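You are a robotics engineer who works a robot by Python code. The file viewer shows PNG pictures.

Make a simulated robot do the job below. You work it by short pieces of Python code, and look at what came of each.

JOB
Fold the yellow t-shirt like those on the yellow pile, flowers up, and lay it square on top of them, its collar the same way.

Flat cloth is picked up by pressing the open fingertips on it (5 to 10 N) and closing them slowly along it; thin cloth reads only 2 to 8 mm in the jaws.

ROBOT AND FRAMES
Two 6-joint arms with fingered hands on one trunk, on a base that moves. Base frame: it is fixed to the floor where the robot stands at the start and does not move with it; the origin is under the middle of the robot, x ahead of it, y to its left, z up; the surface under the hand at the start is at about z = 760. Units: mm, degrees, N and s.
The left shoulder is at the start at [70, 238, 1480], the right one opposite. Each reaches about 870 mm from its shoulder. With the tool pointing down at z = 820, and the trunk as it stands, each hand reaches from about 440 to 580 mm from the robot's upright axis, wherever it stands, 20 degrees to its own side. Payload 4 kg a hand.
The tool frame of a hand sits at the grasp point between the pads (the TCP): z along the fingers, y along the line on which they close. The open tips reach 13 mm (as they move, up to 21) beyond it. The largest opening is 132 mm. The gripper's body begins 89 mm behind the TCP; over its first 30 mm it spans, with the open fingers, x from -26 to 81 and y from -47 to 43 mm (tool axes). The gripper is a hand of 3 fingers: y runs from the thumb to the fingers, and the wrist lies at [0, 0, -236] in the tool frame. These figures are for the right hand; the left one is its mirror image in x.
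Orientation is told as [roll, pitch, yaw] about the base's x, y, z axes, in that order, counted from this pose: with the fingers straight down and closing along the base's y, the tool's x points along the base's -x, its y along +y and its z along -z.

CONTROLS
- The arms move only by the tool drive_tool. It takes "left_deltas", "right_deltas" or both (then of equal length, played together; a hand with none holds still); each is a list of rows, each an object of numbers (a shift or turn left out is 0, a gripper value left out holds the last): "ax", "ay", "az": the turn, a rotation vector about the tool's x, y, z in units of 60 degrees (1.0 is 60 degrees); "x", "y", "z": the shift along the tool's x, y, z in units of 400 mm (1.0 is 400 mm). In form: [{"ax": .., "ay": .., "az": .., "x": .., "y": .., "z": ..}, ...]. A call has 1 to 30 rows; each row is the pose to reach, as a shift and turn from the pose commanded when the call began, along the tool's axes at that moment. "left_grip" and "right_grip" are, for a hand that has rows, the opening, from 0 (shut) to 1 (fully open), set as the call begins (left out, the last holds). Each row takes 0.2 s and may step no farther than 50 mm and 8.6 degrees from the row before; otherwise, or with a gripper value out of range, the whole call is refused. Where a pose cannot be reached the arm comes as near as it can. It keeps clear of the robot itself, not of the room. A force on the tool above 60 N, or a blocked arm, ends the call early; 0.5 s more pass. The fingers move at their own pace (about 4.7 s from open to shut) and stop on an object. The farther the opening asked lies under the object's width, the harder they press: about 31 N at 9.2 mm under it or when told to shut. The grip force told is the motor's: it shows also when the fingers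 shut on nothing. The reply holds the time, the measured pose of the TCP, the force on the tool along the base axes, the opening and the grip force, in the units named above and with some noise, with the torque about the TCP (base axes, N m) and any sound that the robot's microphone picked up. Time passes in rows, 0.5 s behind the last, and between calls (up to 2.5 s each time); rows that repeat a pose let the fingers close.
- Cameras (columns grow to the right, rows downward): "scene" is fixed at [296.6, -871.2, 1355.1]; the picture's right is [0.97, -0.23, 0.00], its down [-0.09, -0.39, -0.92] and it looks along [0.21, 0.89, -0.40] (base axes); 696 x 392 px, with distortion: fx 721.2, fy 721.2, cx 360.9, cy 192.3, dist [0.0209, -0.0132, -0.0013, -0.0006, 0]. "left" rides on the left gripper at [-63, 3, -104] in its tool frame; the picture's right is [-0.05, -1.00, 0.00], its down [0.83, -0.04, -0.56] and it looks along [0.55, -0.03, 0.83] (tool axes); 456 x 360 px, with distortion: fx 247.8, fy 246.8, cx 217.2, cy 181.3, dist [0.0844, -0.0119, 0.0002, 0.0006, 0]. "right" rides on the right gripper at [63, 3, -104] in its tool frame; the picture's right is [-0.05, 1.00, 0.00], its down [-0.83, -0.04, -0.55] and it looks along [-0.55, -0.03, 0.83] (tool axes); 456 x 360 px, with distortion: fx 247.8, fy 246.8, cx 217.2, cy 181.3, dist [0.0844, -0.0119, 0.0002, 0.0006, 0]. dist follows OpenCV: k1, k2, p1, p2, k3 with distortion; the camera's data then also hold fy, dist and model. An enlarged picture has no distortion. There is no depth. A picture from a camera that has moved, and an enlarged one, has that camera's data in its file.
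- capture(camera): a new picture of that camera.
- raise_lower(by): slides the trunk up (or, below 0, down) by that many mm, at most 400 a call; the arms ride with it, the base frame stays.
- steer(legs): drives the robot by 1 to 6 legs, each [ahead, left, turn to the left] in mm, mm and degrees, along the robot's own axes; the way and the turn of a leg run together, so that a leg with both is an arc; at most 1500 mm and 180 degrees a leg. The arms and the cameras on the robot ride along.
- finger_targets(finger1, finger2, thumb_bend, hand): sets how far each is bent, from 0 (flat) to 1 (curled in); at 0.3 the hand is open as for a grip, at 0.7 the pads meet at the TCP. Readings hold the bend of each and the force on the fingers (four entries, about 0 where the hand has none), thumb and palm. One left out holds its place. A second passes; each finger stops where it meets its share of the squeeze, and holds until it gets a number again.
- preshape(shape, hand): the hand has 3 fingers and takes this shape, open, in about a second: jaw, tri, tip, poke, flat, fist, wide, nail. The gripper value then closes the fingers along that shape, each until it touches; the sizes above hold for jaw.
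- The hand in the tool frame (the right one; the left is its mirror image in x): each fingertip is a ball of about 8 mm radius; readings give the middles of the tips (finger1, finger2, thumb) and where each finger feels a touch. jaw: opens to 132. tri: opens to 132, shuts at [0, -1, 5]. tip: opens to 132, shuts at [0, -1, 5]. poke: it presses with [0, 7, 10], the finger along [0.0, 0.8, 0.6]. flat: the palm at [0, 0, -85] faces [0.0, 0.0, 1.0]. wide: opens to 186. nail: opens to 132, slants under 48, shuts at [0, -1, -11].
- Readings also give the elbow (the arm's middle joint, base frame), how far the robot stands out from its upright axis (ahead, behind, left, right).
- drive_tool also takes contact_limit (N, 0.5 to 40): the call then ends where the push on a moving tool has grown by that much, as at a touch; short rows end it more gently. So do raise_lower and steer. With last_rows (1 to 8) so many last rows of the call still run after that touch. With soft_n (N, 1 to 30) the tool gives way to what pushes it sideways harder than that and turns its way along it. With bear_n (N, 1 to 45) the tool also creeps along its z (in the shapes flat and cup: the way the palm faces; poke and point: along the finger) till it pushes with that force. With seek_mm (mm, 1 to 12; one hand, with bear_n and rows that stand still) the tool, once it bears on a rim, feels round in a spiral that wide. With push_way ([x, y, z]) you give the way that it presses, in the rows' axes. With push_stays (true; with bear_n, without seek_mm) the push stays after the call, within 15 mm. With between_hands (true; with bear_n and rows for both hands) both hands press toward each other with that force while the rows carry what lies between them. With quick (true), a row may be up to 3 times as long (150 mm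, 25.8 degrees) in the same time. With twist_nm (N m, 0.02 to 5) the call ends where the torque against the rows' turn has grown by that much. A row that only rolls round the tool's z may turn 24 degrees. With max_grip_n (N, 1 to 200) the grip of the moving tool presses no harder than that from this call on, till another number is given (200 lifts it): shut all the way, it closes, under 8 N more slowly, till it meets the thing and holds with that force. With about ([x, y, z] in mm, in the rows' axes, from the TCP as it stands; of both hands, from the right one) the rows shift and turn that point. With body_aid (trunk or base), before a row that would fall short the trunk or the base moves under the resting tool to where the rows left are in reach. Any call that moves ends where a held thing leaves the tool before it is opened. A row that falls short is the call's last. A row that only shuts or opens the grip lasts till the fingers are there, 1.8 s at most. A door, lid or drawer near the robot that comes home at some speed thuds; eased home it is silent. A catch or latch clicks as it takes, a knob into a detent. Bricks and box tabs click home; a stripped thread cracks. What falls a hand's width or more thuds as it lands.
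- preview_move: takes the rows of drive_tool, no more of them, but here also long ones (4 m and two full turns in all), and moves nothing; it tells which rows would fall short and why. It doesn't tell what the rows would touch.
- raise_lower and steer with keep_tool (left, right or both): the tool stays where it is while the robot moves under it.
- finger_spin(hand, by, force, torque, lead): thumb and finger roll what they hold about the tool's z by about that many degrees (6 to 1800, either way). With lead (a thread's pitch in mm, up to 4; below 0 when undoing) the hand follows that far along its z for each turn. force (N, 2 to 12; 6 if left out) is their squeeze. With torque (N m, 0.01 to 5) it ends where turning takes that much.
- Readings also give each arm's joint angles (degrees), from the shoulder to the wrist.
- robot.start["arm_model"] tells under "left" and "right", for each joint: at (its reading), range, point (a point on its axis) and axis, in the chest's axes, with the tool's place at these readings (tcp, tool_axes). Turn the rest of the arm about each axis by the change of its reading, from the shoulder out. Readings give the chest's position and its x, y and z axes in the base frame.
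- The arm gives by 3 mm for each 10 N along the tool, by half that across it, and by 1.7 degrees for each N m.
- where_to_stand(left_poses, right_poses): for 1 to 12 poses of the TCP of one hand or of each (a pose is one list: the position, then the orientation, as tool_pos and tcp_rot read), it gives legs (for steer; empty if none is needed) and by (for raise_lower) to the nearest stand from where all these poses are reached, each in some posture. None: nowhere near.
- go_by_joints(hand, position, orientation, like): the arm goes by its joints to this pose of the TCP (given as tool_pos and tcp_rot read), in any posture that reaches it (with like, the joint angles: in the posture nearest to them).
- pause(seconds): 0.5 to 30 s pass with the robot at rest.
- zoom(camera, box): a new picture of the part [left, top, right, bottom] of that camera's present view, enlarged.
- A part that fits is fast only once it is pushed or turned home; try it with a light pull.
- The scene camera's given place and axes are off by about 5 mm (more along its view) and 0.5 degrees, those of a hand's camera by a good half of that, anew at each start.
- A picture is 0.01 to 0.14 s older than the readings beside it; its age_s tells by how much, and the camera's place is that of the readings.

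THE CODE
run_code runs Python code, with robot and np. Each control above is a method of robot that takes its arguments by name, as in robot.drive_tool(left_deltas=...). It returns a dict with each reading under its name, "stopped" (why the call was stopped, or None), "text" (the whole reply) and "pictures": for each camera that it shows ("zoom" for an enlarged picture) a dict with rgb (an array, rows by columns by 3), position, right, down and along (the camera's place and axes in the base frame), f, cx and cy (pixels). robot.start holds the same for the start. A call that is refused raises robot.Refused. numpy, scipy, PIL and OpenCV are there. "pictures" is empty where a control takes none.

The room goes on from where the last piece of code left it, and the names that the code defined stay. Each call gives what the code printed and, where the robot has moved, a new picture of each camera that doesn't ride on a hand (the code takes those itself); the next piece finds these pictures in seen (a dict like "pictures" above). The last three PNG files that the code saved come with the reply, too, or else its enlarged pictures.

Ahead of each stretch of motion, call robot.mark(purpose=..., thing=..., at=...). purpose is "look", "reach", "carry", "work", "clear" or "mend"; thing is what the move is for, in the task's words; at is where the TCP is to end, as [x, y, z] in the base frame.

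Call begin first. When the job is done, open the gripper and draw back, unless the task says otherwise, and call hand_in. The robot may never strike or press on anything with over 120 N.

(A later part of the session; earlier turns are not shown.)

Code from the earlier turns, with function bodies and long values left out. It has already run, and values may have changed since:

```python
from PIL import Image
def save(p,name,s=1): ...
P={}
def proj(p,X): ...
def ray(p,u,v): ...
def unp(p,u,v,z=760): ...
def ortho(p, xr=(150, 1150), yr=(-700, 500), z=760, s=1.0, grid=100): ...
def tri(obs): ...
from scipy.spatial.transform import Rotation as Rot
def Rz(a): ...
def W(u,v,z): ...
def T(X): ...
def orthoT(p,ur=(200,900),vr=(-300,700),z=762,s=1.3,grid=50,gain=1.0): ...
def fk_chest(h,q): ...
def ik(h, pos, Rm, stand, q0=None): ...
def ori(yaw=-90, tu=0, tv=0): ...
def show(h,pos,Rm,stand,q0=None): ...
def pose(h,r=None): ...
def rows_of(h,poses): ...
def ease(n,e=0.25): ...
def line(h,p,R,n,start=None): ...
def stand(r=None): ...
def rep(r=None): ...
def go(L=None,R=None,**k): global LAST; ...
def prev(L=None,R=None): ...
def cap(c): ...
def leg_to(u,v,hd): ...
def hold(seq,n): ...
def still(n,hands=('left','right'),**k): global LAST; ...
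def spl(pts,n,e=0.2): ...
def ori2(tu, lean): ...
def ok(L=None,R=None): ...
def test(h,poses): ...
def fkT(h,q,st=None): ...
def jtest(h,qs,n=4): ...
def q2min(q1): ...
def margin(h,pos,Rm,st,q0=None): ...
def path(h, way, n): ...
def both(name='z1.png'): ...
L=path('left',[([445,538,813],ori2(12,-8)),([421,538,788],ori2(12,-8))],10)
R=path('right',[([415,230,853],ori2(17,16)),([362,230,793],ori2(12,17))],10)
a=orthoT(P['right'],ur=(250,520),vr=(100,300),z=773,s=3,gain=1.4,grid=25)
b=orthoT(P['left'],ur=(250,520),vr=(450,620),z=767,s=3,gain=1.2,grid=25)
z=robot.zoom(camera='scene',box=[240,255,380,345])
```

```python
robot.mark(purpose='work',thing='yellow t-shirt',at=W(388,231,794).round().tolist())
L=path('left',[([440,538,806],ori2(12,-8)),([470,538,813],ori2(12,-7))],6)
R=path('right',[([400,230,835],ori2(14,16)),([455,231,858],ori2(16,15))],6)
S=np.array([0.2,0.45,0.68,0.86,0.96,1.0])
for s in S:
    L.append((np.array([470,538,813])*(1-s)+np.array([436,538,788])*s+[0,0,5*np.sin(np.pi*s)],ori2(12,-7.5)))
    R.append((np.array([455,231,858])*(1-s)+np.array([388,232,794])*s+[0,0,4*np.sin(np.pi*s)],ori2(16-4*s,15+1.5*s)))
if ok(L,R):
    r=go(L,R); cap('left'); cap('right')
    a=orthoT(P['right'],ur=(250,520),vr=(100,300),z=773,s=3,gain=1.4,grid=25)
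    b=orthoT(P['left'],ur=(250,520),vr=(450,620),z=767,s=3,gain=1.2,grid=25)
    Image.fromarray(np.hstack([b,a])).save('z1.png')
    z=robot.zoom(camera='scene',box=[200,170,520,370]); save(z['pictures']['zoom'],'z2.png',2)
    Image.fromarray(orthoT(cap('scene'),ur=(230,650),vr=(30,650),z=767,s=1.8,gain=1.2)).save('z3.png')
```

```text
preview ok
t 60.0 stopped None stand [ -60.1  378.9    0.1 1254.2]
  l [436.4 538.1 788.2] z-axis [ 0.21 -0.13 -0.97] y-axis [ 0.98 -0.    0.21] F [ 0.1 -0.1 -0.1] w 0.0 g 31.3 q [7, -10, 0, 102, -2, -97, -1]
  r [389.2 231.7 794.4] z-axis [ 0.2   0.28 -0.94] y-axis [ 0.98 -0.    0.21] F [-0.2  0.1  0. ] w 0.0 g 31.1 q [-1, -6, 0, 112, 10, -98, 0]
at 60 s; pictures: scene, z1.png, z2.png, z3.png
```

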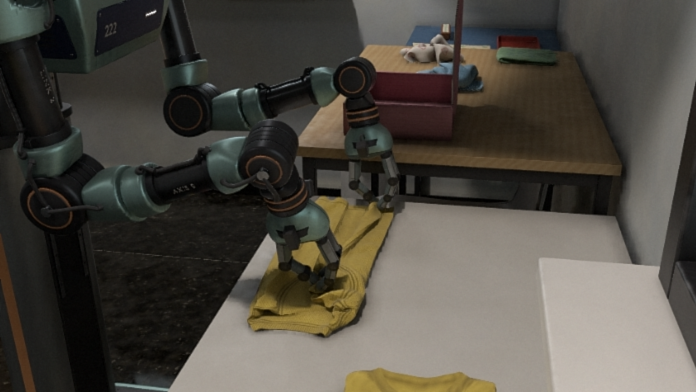

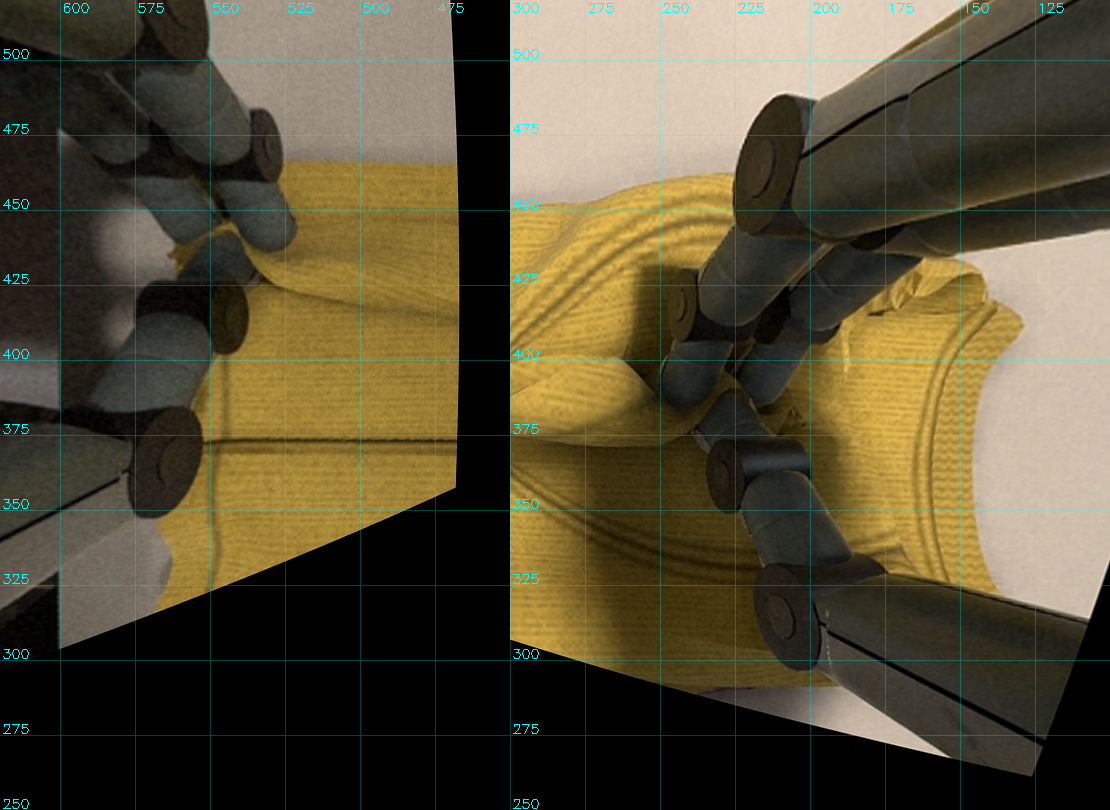

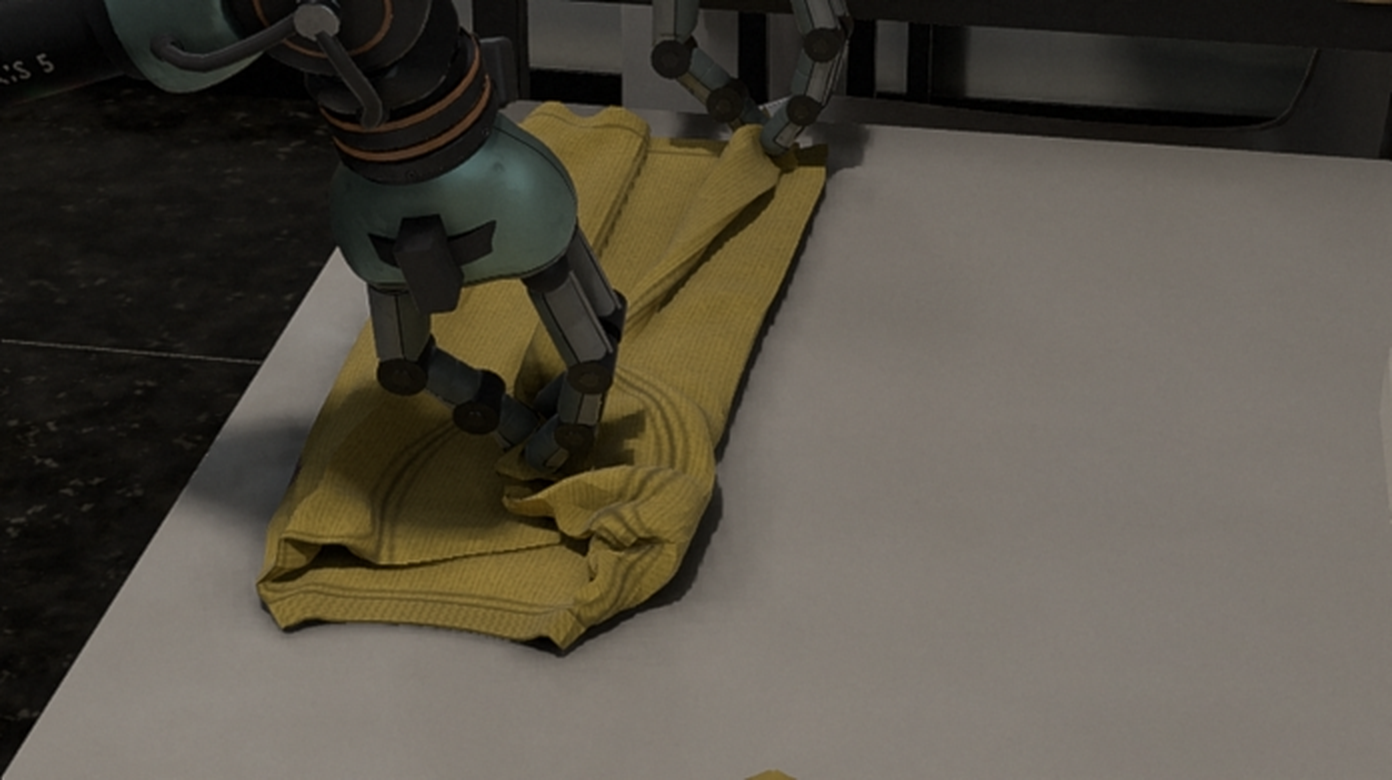

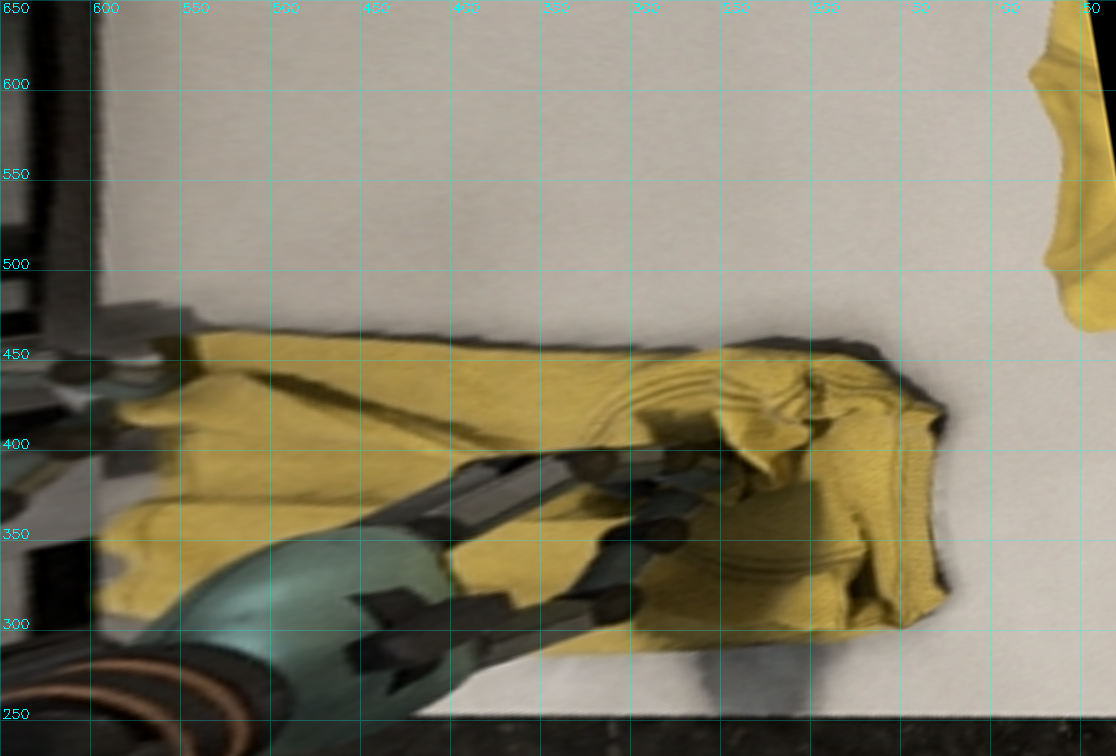

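```python
robot.mark(purpose='clear',thing='yellow t-shirt',at=W(335,232,850).round().tolist())
L=[([436,538,788],ori2(10,-7.5)),([434,538,787],ori2(8,-7.5))]; R=[([389,232,794],ori2(10,16.5)),([387,232,794],ori2(8,16.5))]
for s in np.linspace(0.1,1,9):
    L.append(([434-55*s,538,786+2*s*s],ori2(8-7*min(1,2*s),-7.5-1*s)))
    R.append(([387-60*s,232,793+5*s*s],ori2(8-6*min(1,2*s),16.5+1.5*s)))
for s in (0.15,0.4,0.7,0.92,1):
    L.append(([377+10*s,538,790+60*s],ori2(1+12*s,-9))); R.append(([325+20*s,230-12*s,800+55*s],ori2(2+11*s,18)))
if ok(L,R):
    r=go(L,R,left_grip=0.2,right_grip=0.2); both()
    z=robot.zoom(camera='scene',box=[200,170,520,370]); save(z['pictures']['zoom'],'z2.png',2)
    Image.fromarray(orthoT(cap('scene'),ur=(230,650),vr=(30,650),z=767,s=1.8,gain=1.2)).save('z3.png')
```

```text
left hand would fall short: row 14, 15, 16 (row 14: the arm would meet the robot's body; short by 16.0 mm and 3.0 degrees; the last pose is in reach with the trunk moved by 100.0 mm; with body_aid the robot looks for a place from which the rows are in reach)
left fingertips at the last pose, as now bent (base frame): [[561.0, 336.0, 848.0], [572.0, 357.0, 844.0], [555.0, 352.0, 844.0]]
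right fingertips at the last pose, as now bent (base frame): [[409.0, 80.0, 856.0], [402.0, 59.0, 847.0], [394.0, 74.0, 849.0]]
at 60 s; pictures: scene
```

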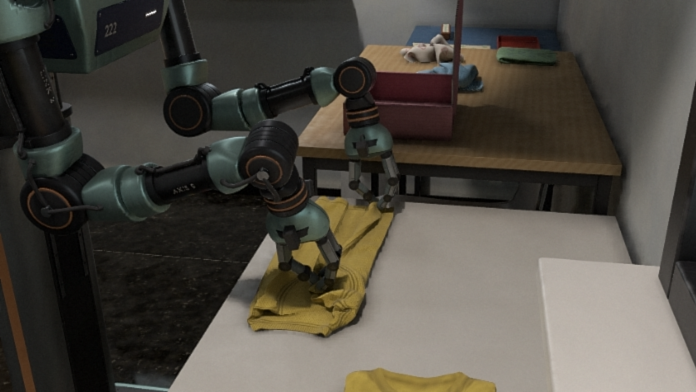

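```python
L=L[:11]
for s in (0.15,0.4,0.7,0.92,1):
    L.append(([377+10*s,538+3*s,790+60*s],ori2(1+12*s,-9-4*s)))
if ok(L,R):
    r=go(L,R,left_grip=0.2,right_grip=0.2); both()
    z=robot.zoom(camera='scene',box=[200,170,520,370]); save(z['pictures']['zoom'],'z2.png',2)
    Image.fromarray(orthoT(cap('scene'),ur=(230,650),vr=(30,650),z=767,s=1.8,gain=1.2)).save('z3.png')
```

```text
preview ok
t 63.7 stopped None stand [ -60.1  378.9    0.1 1254.2]
  l [386.8 541.6 849.7] z-axis [ 0.22 -0.23 -0.95] y-axis [0.97 0.   0.22] F [ 0.2 -0.2 -0.4] w 26.5 g 0.2 q [2, -6, 0, 120, 8, -108, 1]
  r [344.2 217.8 854.7] z-axis [ 0.21  0.32 -0.92] y-axis [ 0.97 -0.    0.23] F [-0.2  0.1 -0.1] w 26.9 g 0.1 q [-6, -1, 0, 128, 18, -108, 6]
at 64 s; pictures: scene, z1.png, z2.png, z3.png
```

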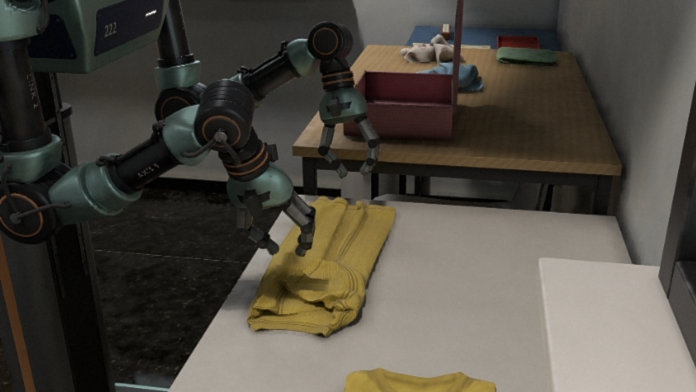

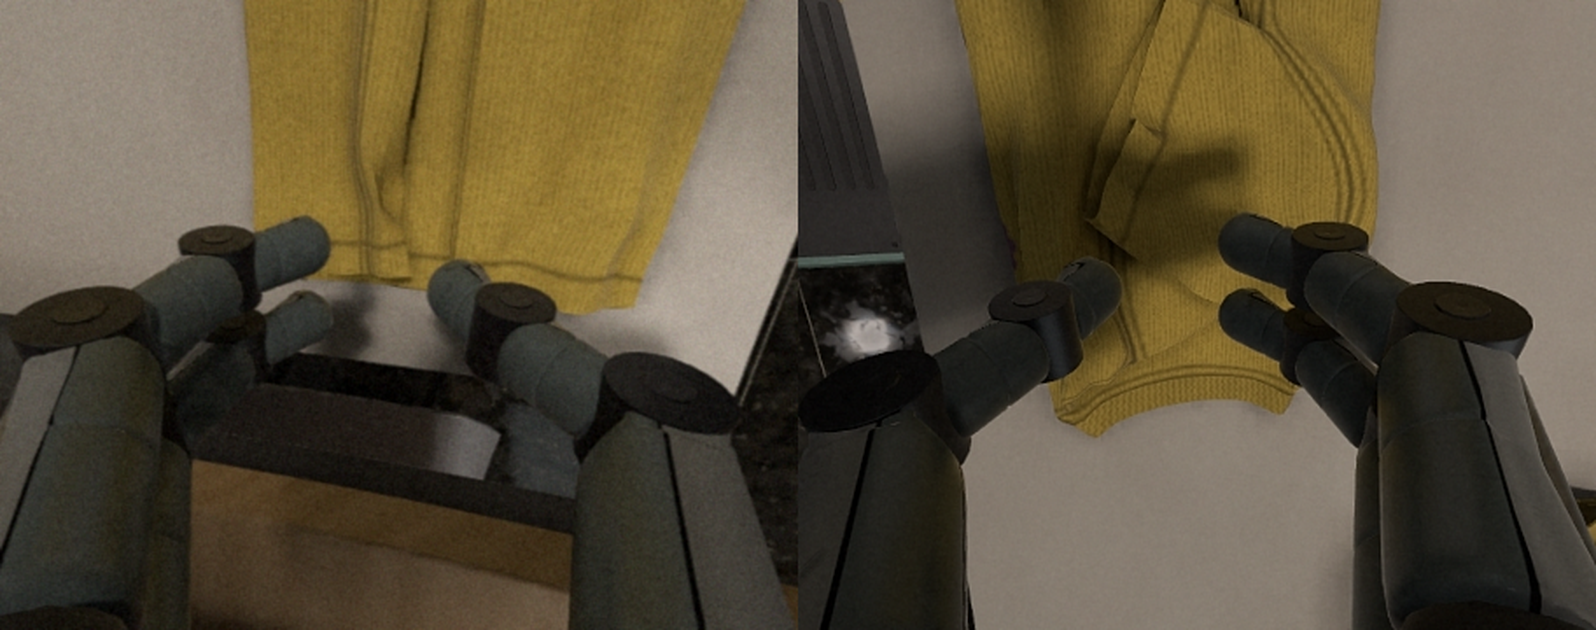

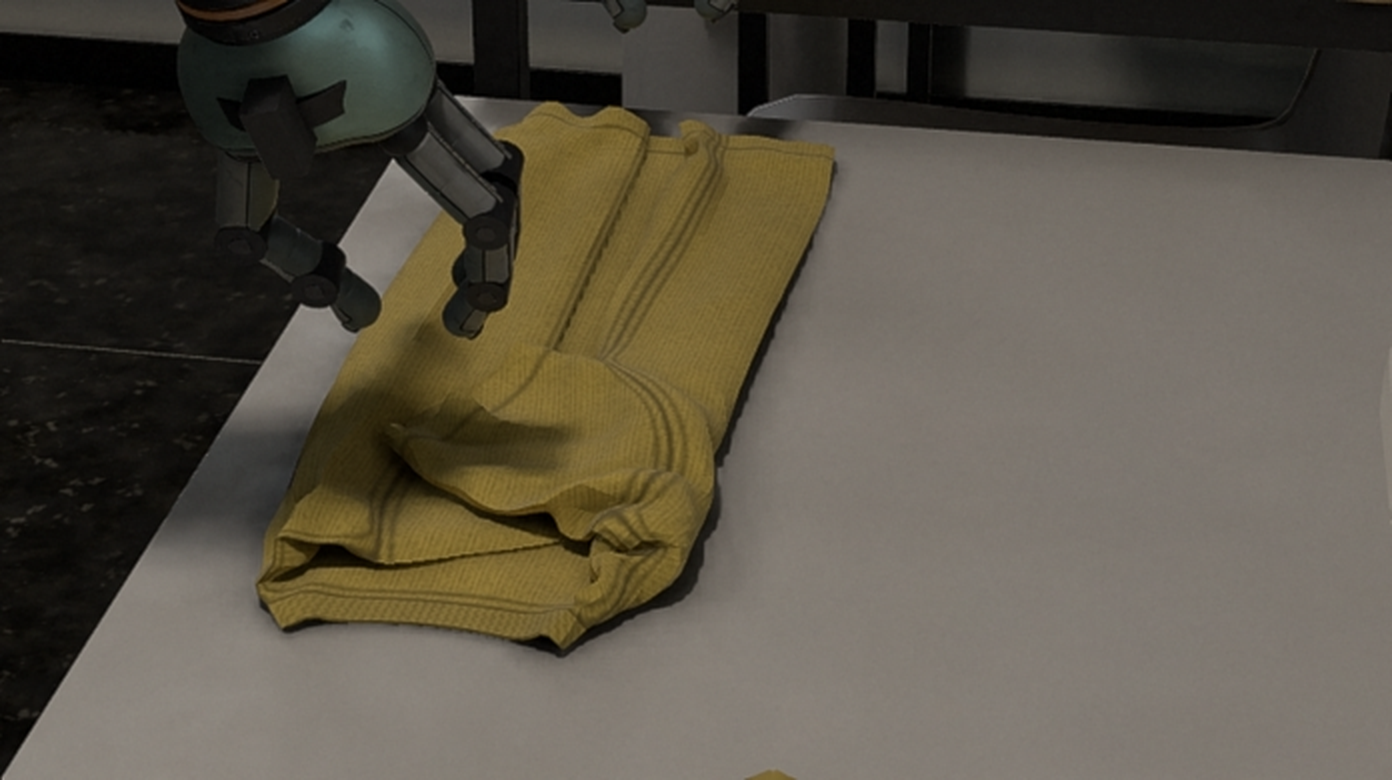

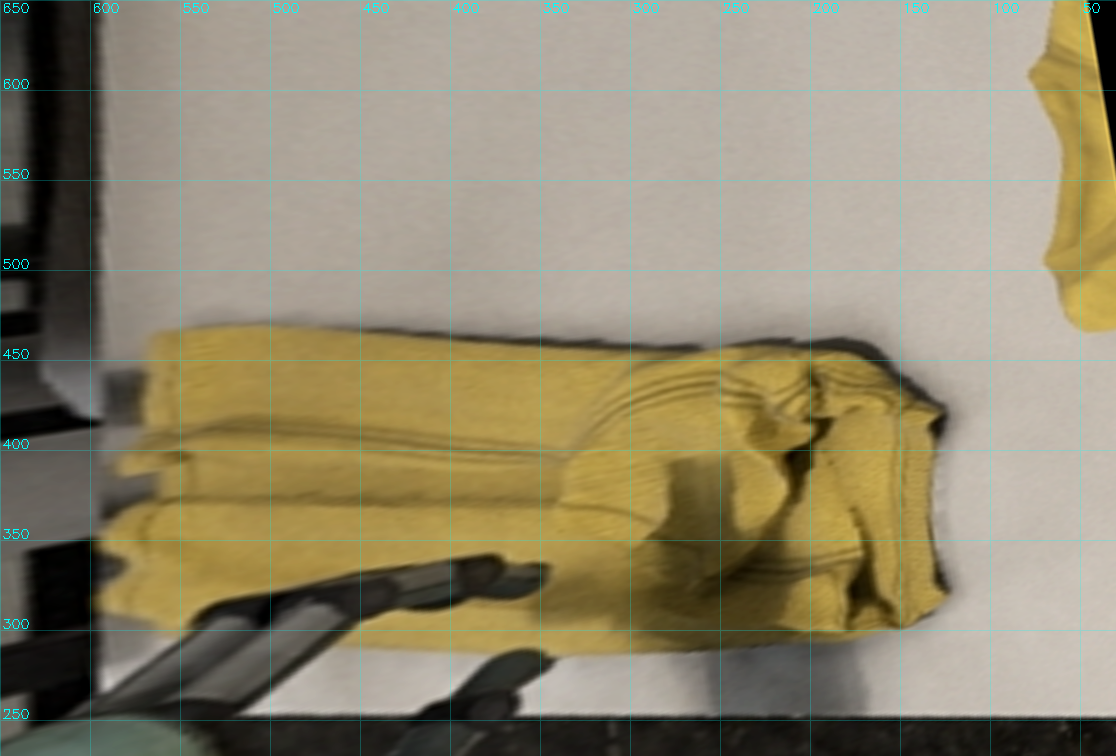

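```python
QL=[45,-10,0,50,0,-95,100]; QR=[35,-5,0,70,0,-100,-70]
def mm(h,p,o,st):
    m,q=margin(h,p,o,st,QL if h=='left' else QR); return round(float(m),1),q.round(0).astype(int).tolist()
st=stand()
print('right pinch now',mm('right',[315,178,778],ori(0),st),mm('right',[315,178,800],ori(0),st),mm('right',[315,178,790],ori(0,0,35),st))
best=[]
for th in (-20,-28):
  for zc in (1254,1190):
    for ah in (630,655):
      for lat in (50,80):
        c=np.array([433,178,0])-Rz(th)@np.array([ah,lat,0]); st=(c[0],c[1],th,zc)
        a=mm('left',[433,178,778],ori(0),st); a2=mm('left',[433,178,820],ori(0),st); b=mm('right',[315,178,790],ori(0,0,35),st)
        print(np.round(st),ah,lat,a,a2[0],b)
```

```text
right pinch now (-1.2, [-6, -10, 0, 115, -11, -109, -94]) (-1.9, [-5, -11, 0, 118, -12, -113, -95]) (10.7, [-8, 23, 0, 108, 58, -94, -79])
[-176.  346.  -20. 1254.] 630 50 (0.8, [61, -17, 0, 11, -8, -73, 128]) -0.3 (-2.2, [30, -14, 0, 61, 22, -99, -100])
[-186.  318.  -20. 1254.] 630 80 (3.1, [52, -15, 0, 29, -9, -82, 123]) 1.6 (-4.9, [32, -17, 0, 58, 20, -97, -99])
[-200.  355.  -20. 1254.] 655 50 (-17.0, [62, -16, 0, 11, -8, -72, 127]) -5.6 (1.0, [37, -13, 0, 51, 24, -95, -101])
[-210.  327.  -20. 1254.] 655 80 (-10.7, [62, -14, 0, 11, -7, -72, 124]) 0.9 (-1.3, [38, -16, 0, 47, 22, -93, -100])
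[-176.  346.  -20. 1190.] 630 50 (-0.9, [51, -19, 0, 40, -12, -93, 124]) -1.6 (-3.6, [31, -16, 0, 71, 22, -109, -95])
[-186.  318.  -20. 1190.] 630 80 (1.1, [49, -16, 0, 46, -11, -96, 121]) 0.6 (-6.8, [32, -19, 0, 69, 19, -107, -94])
[-200.  355.  -20. 1190.] 655 50 (-0.4, [68, -17, 0, 11, -6, -79, 127]) 2.3 (-0.5, [36, -14, 0, 63, 24, -106, -95])
[-210.  327.  -20. 1190.] 655 80 (4.8, [59, -15, 0, 27, -7, -87, 123]) 3.9 (-3.3, [37, -17, 0, 60, 21, -103, -94])
[-147.  430.  -28. 1254.] 630 50 (0.8, [61, -17, 0, 11, -8, -73, 136]) -0.3 (1.5, [36, -12, 0, 52, 23, -101, -108])
[-161.  403.  -28. 1254.] 630 80 (3.1, [52, -15, 0, 29, -9, -82, 131]) 1.6 (-0.9, [38, -15, 0, 48, 22, -98, -107])
[-169.  441.  -28. 1254.] 655 50 (-17.0, [62, -16, 0, 11, -8, -72, 135]) -5.6 (5.0, [44, -11, 0, 39, 25, -95, -110])
[-183.  415.  -28. 1254.] 655 80 (-10.7, [62, -14, 0, 11, -7, -72, 132]) 0.9 (3.0, [46, -14, 0, 34, 24, -92, -109])
[-147.  430.  -28. 1190.] 630 50 (-0.9, [51, -19, 0, 40, -12, -93, 132]) -1.6 (0.1, [36, -13, 0, 64, 24, -111, -102])
[-161.  403.  -28. 1190.] 630 80 (1.1, [49, -16, 0, 46, -11, -96, 129]) 0.6 (-2.8, [37, -17, 0, 61, 21, -109, -101])
[-169.  441.  -28. 1190.] 655 50 (-0.4, [68, -17, 0, 11, -6, -79, 135]) 2.3 (3.2, [42, -12, 0, 54, 25, -107, -104])
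[-183.  415.  -28. 1190.] 655 80 (4.8, [59, -15, 0, 27, -7, -87, 131]) 3.9 (0.8, [43, -15, 0, 50, 23, -104, -102])
at 64 s; pictures: none, as the robot has not moved
```

```python
PA=4.3  # pile's turn
PC=np.array([566.,-70,0]); RP=Rz(PA)
def PP(a,b,z): return PC+RP@np.array([a,b,0])+[0,0,z]   # a across the pile, b toward its collar
def oP(tu,tv): return RP@ori(0,tu,tv)
def best_lean(h,p,tu,st,rng):
    out=[]
    for tv in rng:
        m,q=margin(h,p,oP(tu,tv),st,QL if h=='left' else QR)
        if m>0.7: return tv
    return None
for th in (-15,-25):
  for zc in (1254,1190):
    for u0 in (-70,-20):
      for dv in (-60,0,60):
        v0=-20+(566-u0)*np.tan(np.radians(-th))+dv
        st=(u0,v0,th,zc); row=[]
        for b,z in ((-90,985),(-20,890),(40,828),(115,828)):
            l=best_lean('left',PP(60,b,z),28 if z<900 else 35,st,range(10,-66,-8))
            r=best_lean('right',PP(-58,b,z),10 if z<900 else 22,st,range(-10,66,8))
            row.append((l,r))
        print(np.round(st),row)
```

```text
[ -70.   90.  -15. 1254.] [(None, 14), (None, 30), (-46, 38), (-22, 62)]
[ -70.  150.  -15. 1254.] [(None, -2), (None, 14), (-62, 22), (-38, 46)]
[ -70.  210.  -15. 1254.] [(None, -10), (None, -2), (None, 14), (-62, 30)]
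[ -20.   77.  -15. 1254.] [(None, 22), (None, 38), (-54, 54), (-30, None)]
[ -20.  137.  -15. 1254.] [(None, 14), (None, 22), (None, 38), (-54, 62)]
[ -20.  197.  -15. 1254.] [(None, -10), (None, 6), (None, 22), (None, 38)]
[ -70.   90.  -15. 1190.] [(None, 30), (None, 22), (-46, 46), (-22, None)]
[ -70.  150.  -15. 1190.] [(None, -10), (None, 14), (None, 30), (-46, 46)]
[ -70.  210.  -15. 1190.] [(None, -10), (None, -2), (None, 14), (None, 30)]
[ -20.   77.  -15. 1190.] [(None, 38), (None, 38), (-62, 54), (-30, None)]
[ -20.  137.  -15. 1190.] [(None, 38), (None, 38), (None, 38), (-54, 62)]
[ -20.  197.  -15. 1190.] [(None, 30), (None, 38), (None, 22), (None, 46)]
[ -70.  217.  -25. 1254.] [(None, -2), (None, 6), (-46, 22), (-30, 38)]
[ -70.  277.  -25. 1254.] [(None, -10), (None, -2), (-62, 6), (-46, 30)]
[ -70.  337.  -25. 1254.] [(None, -10), (None, -10), (None, -2), (-62, 14)]
[ -20.  193.  -25. 1254.] [(None, 6), (None, 22), (None, 38), (-38, 54)]
[ -20.  253.  -25. 1254.] [(None, -10), (None, 6), (None, 22), (-62, 38)]
[ -20.  313.  -25. 1254.] [(None, -10), (None, -10), (None, 6), (None, 30)]
[ -70.  217.  -25. 1190.] [(None, -10), (None, 6), (-54, 22), (-30, 46)]
[ -70.  277.  -25. 1190.] [(None, -10), (None, -2), (None, 14), (-54, 30)]
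[ -70.  337.  -25. 1190.] [(None, -10), (None, -10), (None, -2), (None, 14)]
[ -20.  193.  -25. 1190.] [(None, 30), (None, 22), (None, 38), (-46, 62)]
[ -20.  253.  -25. 1190.] [(None, -10), (None, 6), (None, 22), (-62, 46)]
[ -20.  313.  -25. 1190.] [(None, -10), (None, -10), (None, 6), (None, 30)]
at 64 s; pictures: none, as the robot has not moved
```

```python
Q4=np.linspace(14,144,131); SH=np.array([65.9,236.9,0.7])
AB=[];FD=[]
for q4 in Q4:
    p,R_,pts=fk_chest('left',[0,0,0,q4,0,0,0]); w=p-236*R_[:,2]-SH; AB.append(w); FD.append(R_[:,2])
AB=np.array(AB);FD=np.array(FD); DD=np.linalg.norm(AB,axis=1)
print(AB[[0,30,76,130]].round(),DD[[0,10,20,30]].round())
def fast(h,p,zax,st):
    Rc=Rz(st[2]); c=np.array([st[0],st[1],st[3]])+Rc@np.array([2.5,0,0])
    w=Rc.T@(np.asarray(p)-236*zax-c); z=Rc.T@zax
    if h=='right': w=w*[1,-1,1]; z=z*[1,-1,1]
    w=w-SH; d=np.linalg.norm(w)
    q4=np.interp(d,DD[::-1],Q4[::-1]); b=np.interp(q4,Q4,AB[:,0]); a=-np.interp(q4,Q4,AB[:,2])
    q2=np.degrees(np.arcsin(np.clip(w[1]/a,-1,1)))
    q1=np.degrees(np.arctan2(w[0],-w[2])-np.arctan2(b,a*np.cos(np.radians(q2))))
    f=np.array([np.interp(q4,Q4,FD[:,0]),0,np.interp(q4,Q4,FD[:,2])])
    c2,s2,c1,s1=np.cos(np.radians(q2)),np.sin(np.radians(q2)),np.cos(np.radians(q1)),np.sin(np.radians(q1))
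    f=np.array([f[0],-f[2]*s2,f[2]*c2]); f=np.array([f[0]*c1-f[2]*s1,f[1],f[0]*s1+f[2]*c1])
    q6=np.degrees(np.arccos(np.clip(f@z,-1,1)))
    return min(q2-q2min(q1),(DD[0]-d)/4,(143-q4)/2,(115-q6)/2),(q1,q2,q4,q6)
print(fast('right',pose('right')[0],pose('right')[1][:,2],stand()),fast('left',pose('left')[0],pose('left')[1][:,2],stand()))
def zax(tu,tv,ang=0):
    a,b=np.radians(tu),np.radians(tv); return Rz(ang)@np.array([np.sin(a),np.cos(a)*np.sin(b),-np.cos(a)*np.cos(b)])
def minlean(h,p,st,tus,mreq=1.0,ang=PA):
    sg=-1 if h=='left' else 1
    for l in range(-15,71,5):
        for tu in tus:
            if fast(h,p,zax(tu,sg*l,ang),st)[0]>mreq: return l,tu
    return None
for th in (-15,-25,-35):
  for zc in (1254,1180):
    for u0 in (-110,-60,-10):
      res=[]
      for v0 in np.arange(0,480,20):
        st=(u0,v0,th,zc); row=[]
        for b,z in ((-70,955),(-10,880),(38,828),(105,828)):
            row+= [minlean('left',PP(60,b,z),st,(20,25,30,15,10)),minlean('right',PP(-58,b,z),st,(0,5,10,15,-5,20))]
        if all(x is not None for x in row):
            lim=[60,60,50,50,35,35,35,40]
            res.append((max(x[0]-y for x,y in zip(row,lim)),int(v0),row))
      print(th,zc,u0,min(res) if res else None)
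```

```text
[[  79.    0. -634.]
 [ 229.    0. -568.]
 [ 347.    0. -349.]
 [ 240.    0.  -82.]] [639. 635. 626. 612.]
(np.float64(3.7352056556042683), (np.float64(-5.4464035423375154), np.float64(-0.14846143564988548), np.float64(126.8293996836247), np.float64(107.52958868879146))) (np.float64(2.9888534005215837), (np.float64(1.9124101476645368), np.float64(-5.9346501935718345), np.float64(118.8690628185949), np.float64(108.13732816955823)))
-15 1254 -110 (-10, 140, [(50, 20), (-15, 0), (35, 20), (0, 0), (20, 25), (15, 5), (0, 25), (30, 5)])
-15 1254 -60 (-10, 140, [(35, 10), (0, 10), (25, 10), (5, -5), (20, 10), (15, -5), (0, 10), (30, -5)])
-15 1254 -10 (25, 60, [(65, 10), (30, 20), (40, 10), (35, -5), (25, 10), (50, 0), (10, 10), (65, -5)])
-15 1180 -110 (-15, 140, [(40, 20), (-15, 0), (25, 20), (0, 0), (15, 20), (10, 0), (0, 20), (25, 0)])
-15 1180 -60 (-5, 140, [(55, 10), (30, 20), (35, 10), (20, 10), (20, 10), (20, -5), (5, 10), (35, -5)])
-15 1180 -10 None
-25 1254 -110 (-10, 240, [(50, 30), (-15, 10), (35, 30), (-5, 10), (25, 30), (10, 15), (5, 25), (30, 20)])
-25 1254 -60 (-10, 240, [(40, 15), (-15, 0), (30, 15), (0, 0), (15, 20), (15, 5), (-5, 20), (30, 5)])
-25 1254 -10 (10, 180, [(65, 10), (15, 15), (40, 10), (20, -5), (25, 10), (30, -5), (10, 10), (50, 0)])
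-25 1180 -110 (-15, 240, [(40, 30), (-15, 10), (25, 30), (0, 10), (15, 30), (10, 10), (-5, 30), (25, 10)])
-25 1180 -60 (-15, 260, [(45, 15), (-15, 0), (25, 15), (-10, -5), (15, 15), (10, 0), (0, 15), (25, 0)])
-25 1180 -10 (10, 180, [(65, 10), (40, 20), (40, 10), (30, 15), (30, 10), (35, 0), (10, 10), (50, -5)])
-35 1254 -110 None
-35 1254 -60 (-10, 340, [(50, 25), (-15, 15), (35, 25), (-5, 15), (25, 25), (10, 20), (0, 30), (25, 20)])
-35 1254 -10 (-10, 340, [(35, 20), (-15, 0), (25, 15), (0, 5), (15, 15), (10, 10), (-5, 20), (30, 10)])
-35 1180 -110 None
-35 1180 -60 (-15, 340, [(40, 30), (-15, 15), (25, 25), (-5, 10), (15, 25), (10, 15), (-5, 25), (25, 15)])
-35 1180 -10 (-15, 360, [(45, 15), (-15, 0), (25, 15), (-5, 0), (15, 15), (5, 5), (0, 15), (25, 5)])
at 64 s; pictures: none, as the robot has not moved
```

```python
res=[]
for th in (-27,-30,-33):
  for ah in range(610,670,10):
    for lat in range(40,110,10):
        c=np.array([433,178,0])-Rz(th)@np.array([ah,lat,0]); st=(c[0],c[1],th,1254)
        m=min(fast('left',[433,178,776],zax(3,0),st)[0],fast('left',[433,178,825],zax(8,-5),st)[0],max(fast('right',[315,178,790],zax(t,36),st)[0] for t in (-5,0,5,10)))
        res.append((round(m,1),th,ah,lat,np.round(c[:2]).tolist()))
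for th in (-27,-30,-33): print(sorted([x for x in res if x[1]==th])[::-1][:3])
RL=Rz(30)@ori(0,10,-10)
L=path('left',[([480,520,895],Rz(30)@ori(-65,12,-12)),([575,470,900],RL)],18)
R=path('right',[([330,195,845],ori(-45,10,15)),([316,178,818],ori(0,4,7))],18)
ok(L,R)
print(test('right',[R[8],R[-1],([315,178,790],ori(0,0,4)),([315,178,778],ori(0,0,3))]))
```

```text
[(np.float64(0.6), -27, 650, 100, [-192.0, 384.0]), (np.float64(0.0), -27, 650, 90, [-187.0, 393.0]), (np.float64(-0.5), -27, 640, 100, [-183.0, 379.0])]
[(np.float64(0.5), -30, 650, 100, [-180.0, 416.0]), (np.float64(-0.2), -30, 650, 90, [-175.0, 425.0]), (np.float64(-0.7), -30, 640, 100, [-171.0, 411.0])]
[(np.float64(0.4), -33, 650, 100, [-167.0, 448.0]), (np.float64(-0.3), -33, 650, 90, [-161.0, 457.0]), (np.float64(-0.9), -33, 640, 100, [-158.0, 443.0])]
left hand would fall short: row 5, 6, 7, 8, 9, 10, 11, 12, 13, 14, 15, 16, 17, 18 (row 5: the arm would meet the robot's body; short by 13.0 mm and 7.0 degrees; the last pose is in reach with the trunk moved by 200.0 mm; with body_aid the robot looks for a place from which the rows are in reach)
left fingertips at the last pose, as now bent (base frame): [[720.0, 235.0, 894.0], [697.0, 231.0, 890.0], [714.0, 191.0, 900.0]]
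right fingertips at the last pose, as now bent (base frame): [[357.0, 68.0, 815.0], [379.0, 58.0, 817.0], [352.0, 24.0, 812.0]]
ok
at 64 s; pictures: scene
```

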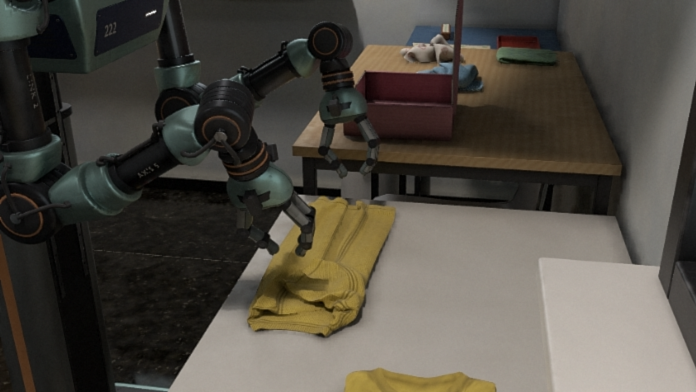

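```python
RL=Rz(30)@ori(0,0,-10)
L=path('left',[([500,545,880],Rot.from_euler('x',-11,degrees=True).as_matrix()@ori(-35,9,0)),([590,505,885],RL)],18)
R=path('right',[([330,195,845],ori(-45,10,15)),([316,178,818],ori(0,4,7))],18)
if ok(L,R):
    robot.mark(purpose='reach',thing='yellow t-shirt',at=W(315,178,778).round().tolist())
    r=go(L,R,left_grip=0.3,right_grip=0.3); cap('right'); save(P['right'],'z1.png',2.4)
    z=robot.zoom(camera='scene',box=[235,255,385,350]); save(z['pictures']['zoom'],'z2.png',2)
    Image.fromarray(orthoT(P['right'],ur=(270,480),vr=(100,260),z=768,s=4.5,gain=1.3,grid=20)).save('z3.png')
```

```text
preview ok
Traceback (most recent call last):
  File "code40", line 7, in <module>
    r=go(L,R,left_grip=0.3,right_grip=0.3); cap('right'); save(P['right'],'z1.png',2.4)
  File "code7", line 31, in go
    LAST=robot.drive_tool(**k); rep(); return LAST
Refused: row 11 steps farther than a row can; nothing moved
at 64 s; pictures: scene
```

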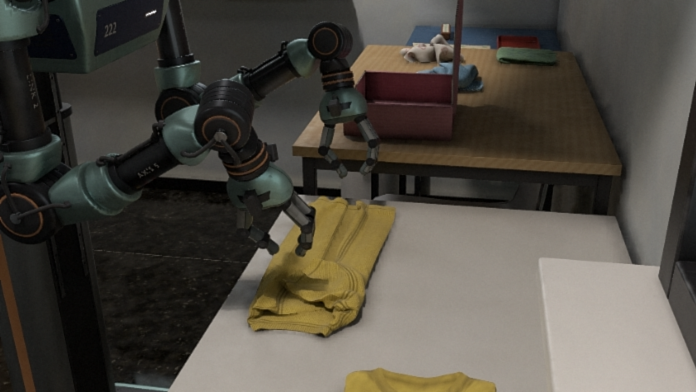

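```python
L=path('left',[([500,545,880],Rot.from_euler('x',-11,degrees=True).as_matrix()@ori(-25,9,0)),([590,505,885],RL)],20)
R=path('right',[([330,195,845],ori(-45,10,15)),([316,178,818],ori(0,4,7))],20)
if ok(L,R):
    r=go(L,R,left_grip=0.3,right_grip=0.3); cap('right'); save(P['right'],'z1.png',2.4)
    z=robot.zoom(camera='scene',box=[235,255,385,350]); save(z['pictures']['zoom'],'z2.png',2)
    Image.fromarray(orthoT(P['right'],ur=(270,480),vr=(100,260),z=768,s=4.5,gain=1.3,grid=20)).save('z3.png')
```

```text
preview ok
t 68.3 stopped None stand [ -60.1  378.9    0.1 1254.2]
  l [590.  503.5 884.7] z-axis [ 0.08 -0.15 -0.99] y-axis [-0.49  0.85 -0.17] F [-0.2 -0.1 -0.1] w 39.1 g 0.1 q [46, -9, 0, 61, 2, -101, 126]
  r [315.8 177.7 818.1] z-axis [ 0.07  0.11 -0.99] y-axis [0.   0.99 0.11] F [ 0.  -0.1  0. ] w 39.4 g 0.1 q [-6, -4, 0, 124, 3, -114, -89]
at 68 s; pictures: scene, z1.png, z2.png, z3.png
```

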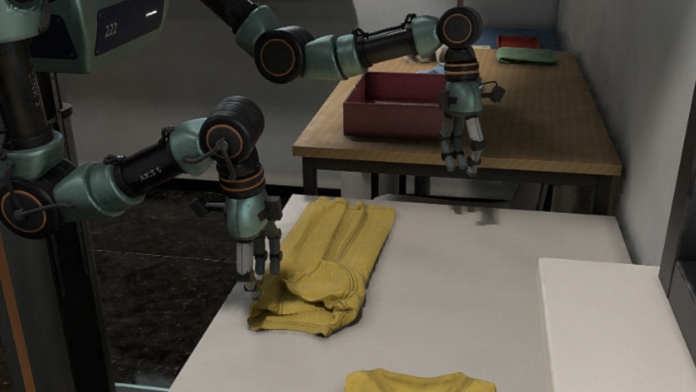

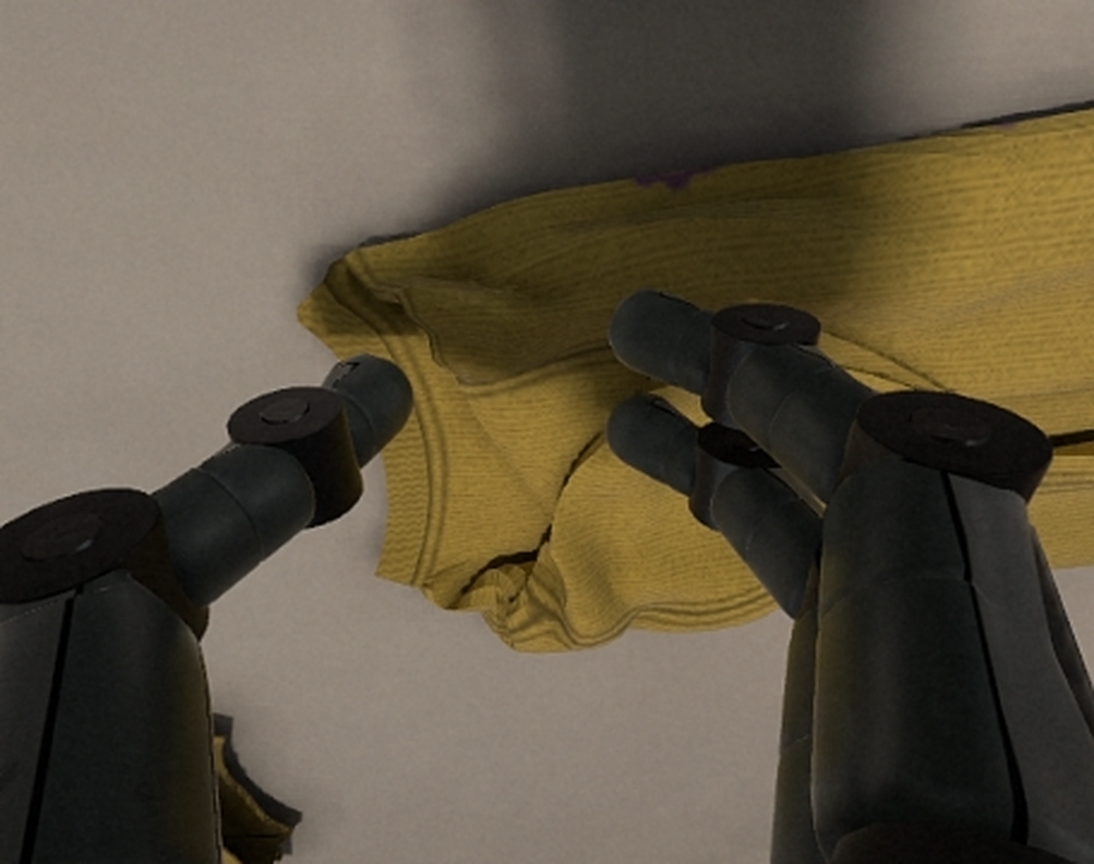

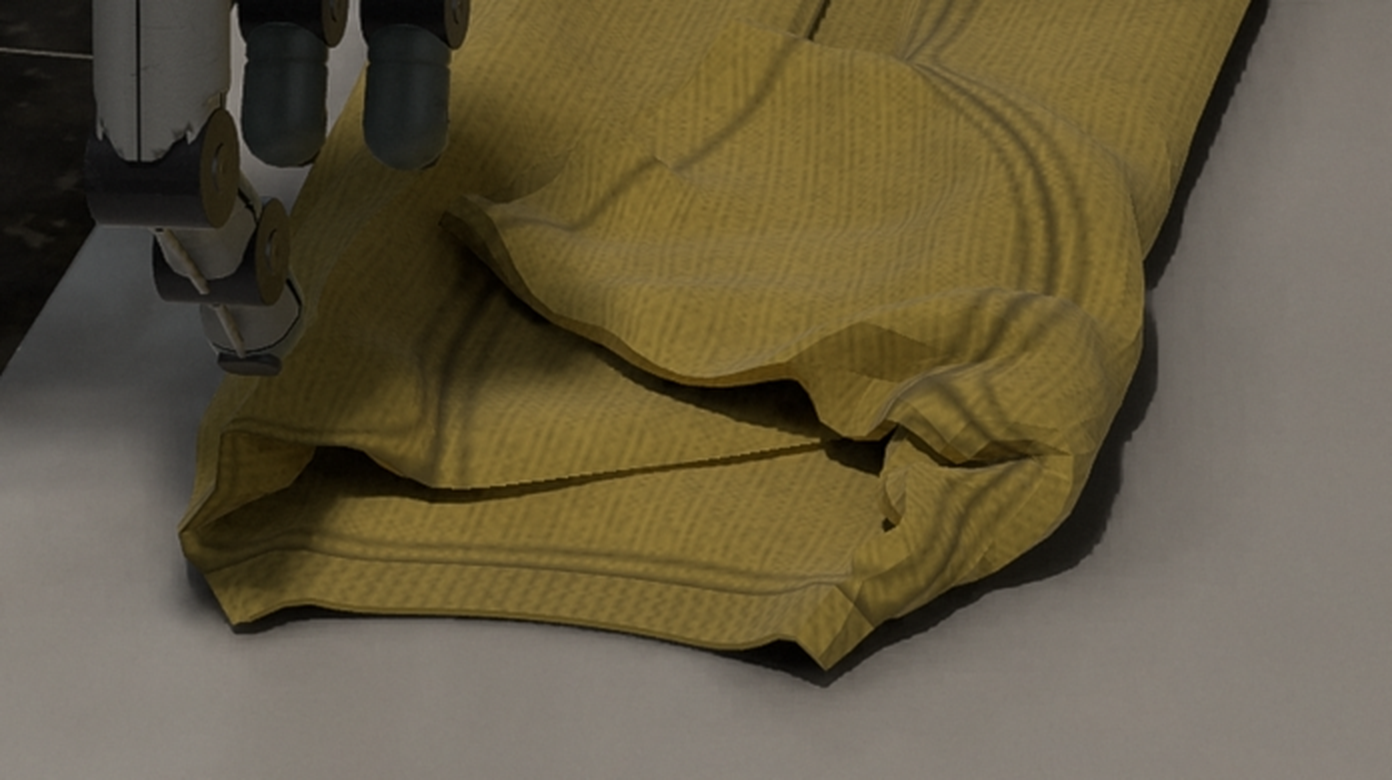

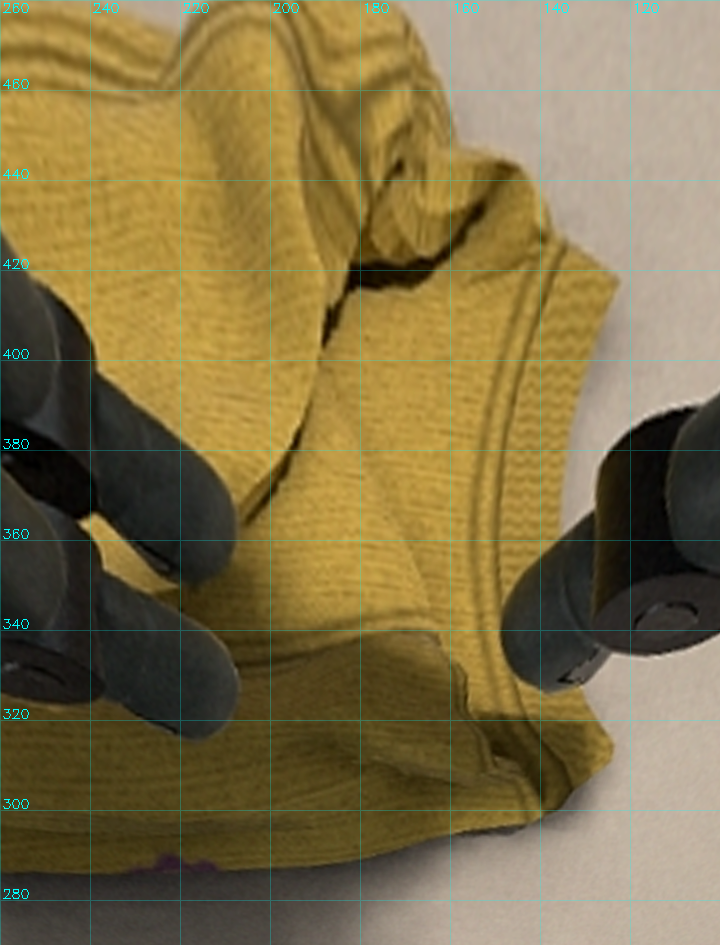

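```python
R=hold(line('right',[314,168,792],ori(0,0,3),5),6)
if ok(None,R):
    r=go(None,R,bear_n=8)
    cap('right'); a=P['right']['rgb'].copy()
    r=still(9,hands=('right',),right_grip=0,bear_n=8)
    cap('right'); Image.fromarray(np.hstack([a,P['right']['rgb']])).resize((1596,630),Image.LANCZOS).save('z1.png')
    z=robot.zoom(camera='scene',box=[225,255,385,355]); save(z['pictures']['zoom'],'z2.png',2)
    Image.fromarray(orthoT(cap('scene'),ur=(230,650),vr=(30,650),z=767,s=1.8,gain=1.2)).save('z3.png')
```

```text
preview ok
t 70.7 stopped None stand [ -60.1  378.9    0.1 1254.2]
  l [589.6 504.1 884.8] z-axis [ 0.09 -0.15 -0.99] y-axis [-0.49  0.85 -0.17] F [-0.1  0.1 -0.2] w 39.1 g 0.1 q [46, -9, 0, 61, 2, -101, 126]
  r [314.7 169.5 776.9] z-axis [ 0.01  0.05 -1.  ] y-axis [0.   1.   0.05] F [-1.1  0.3  8.2] w 39.1 g 0.1 q [-6, -5, 0, 116, -2, -110, -91]
t 74.7 stopped None stand [ -60.1  378.9    0.1 1254.2]
  l [589.5 504.1 885.2] z-axis [ 0.09 -0.15 -0.99] y-axis [-0.49  0.85 -0.17] F [-0.1  0.2  0. ] w 39.1 g 0.0 q [46, -9, 0, 61, 2, -101, 126]
  r [315.3 170.4 776.7] z-axis [ 0.01  0.06 -1.  ] y-axis [-0.    1.    0.06] F [-0.9 -0.   8.6] w 1.0 g 30.8 q [-6, -5, 0, 116, -1, -110, -91]
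at 75 s; pictures: scene, z1.png, z2.png, z3.png
```

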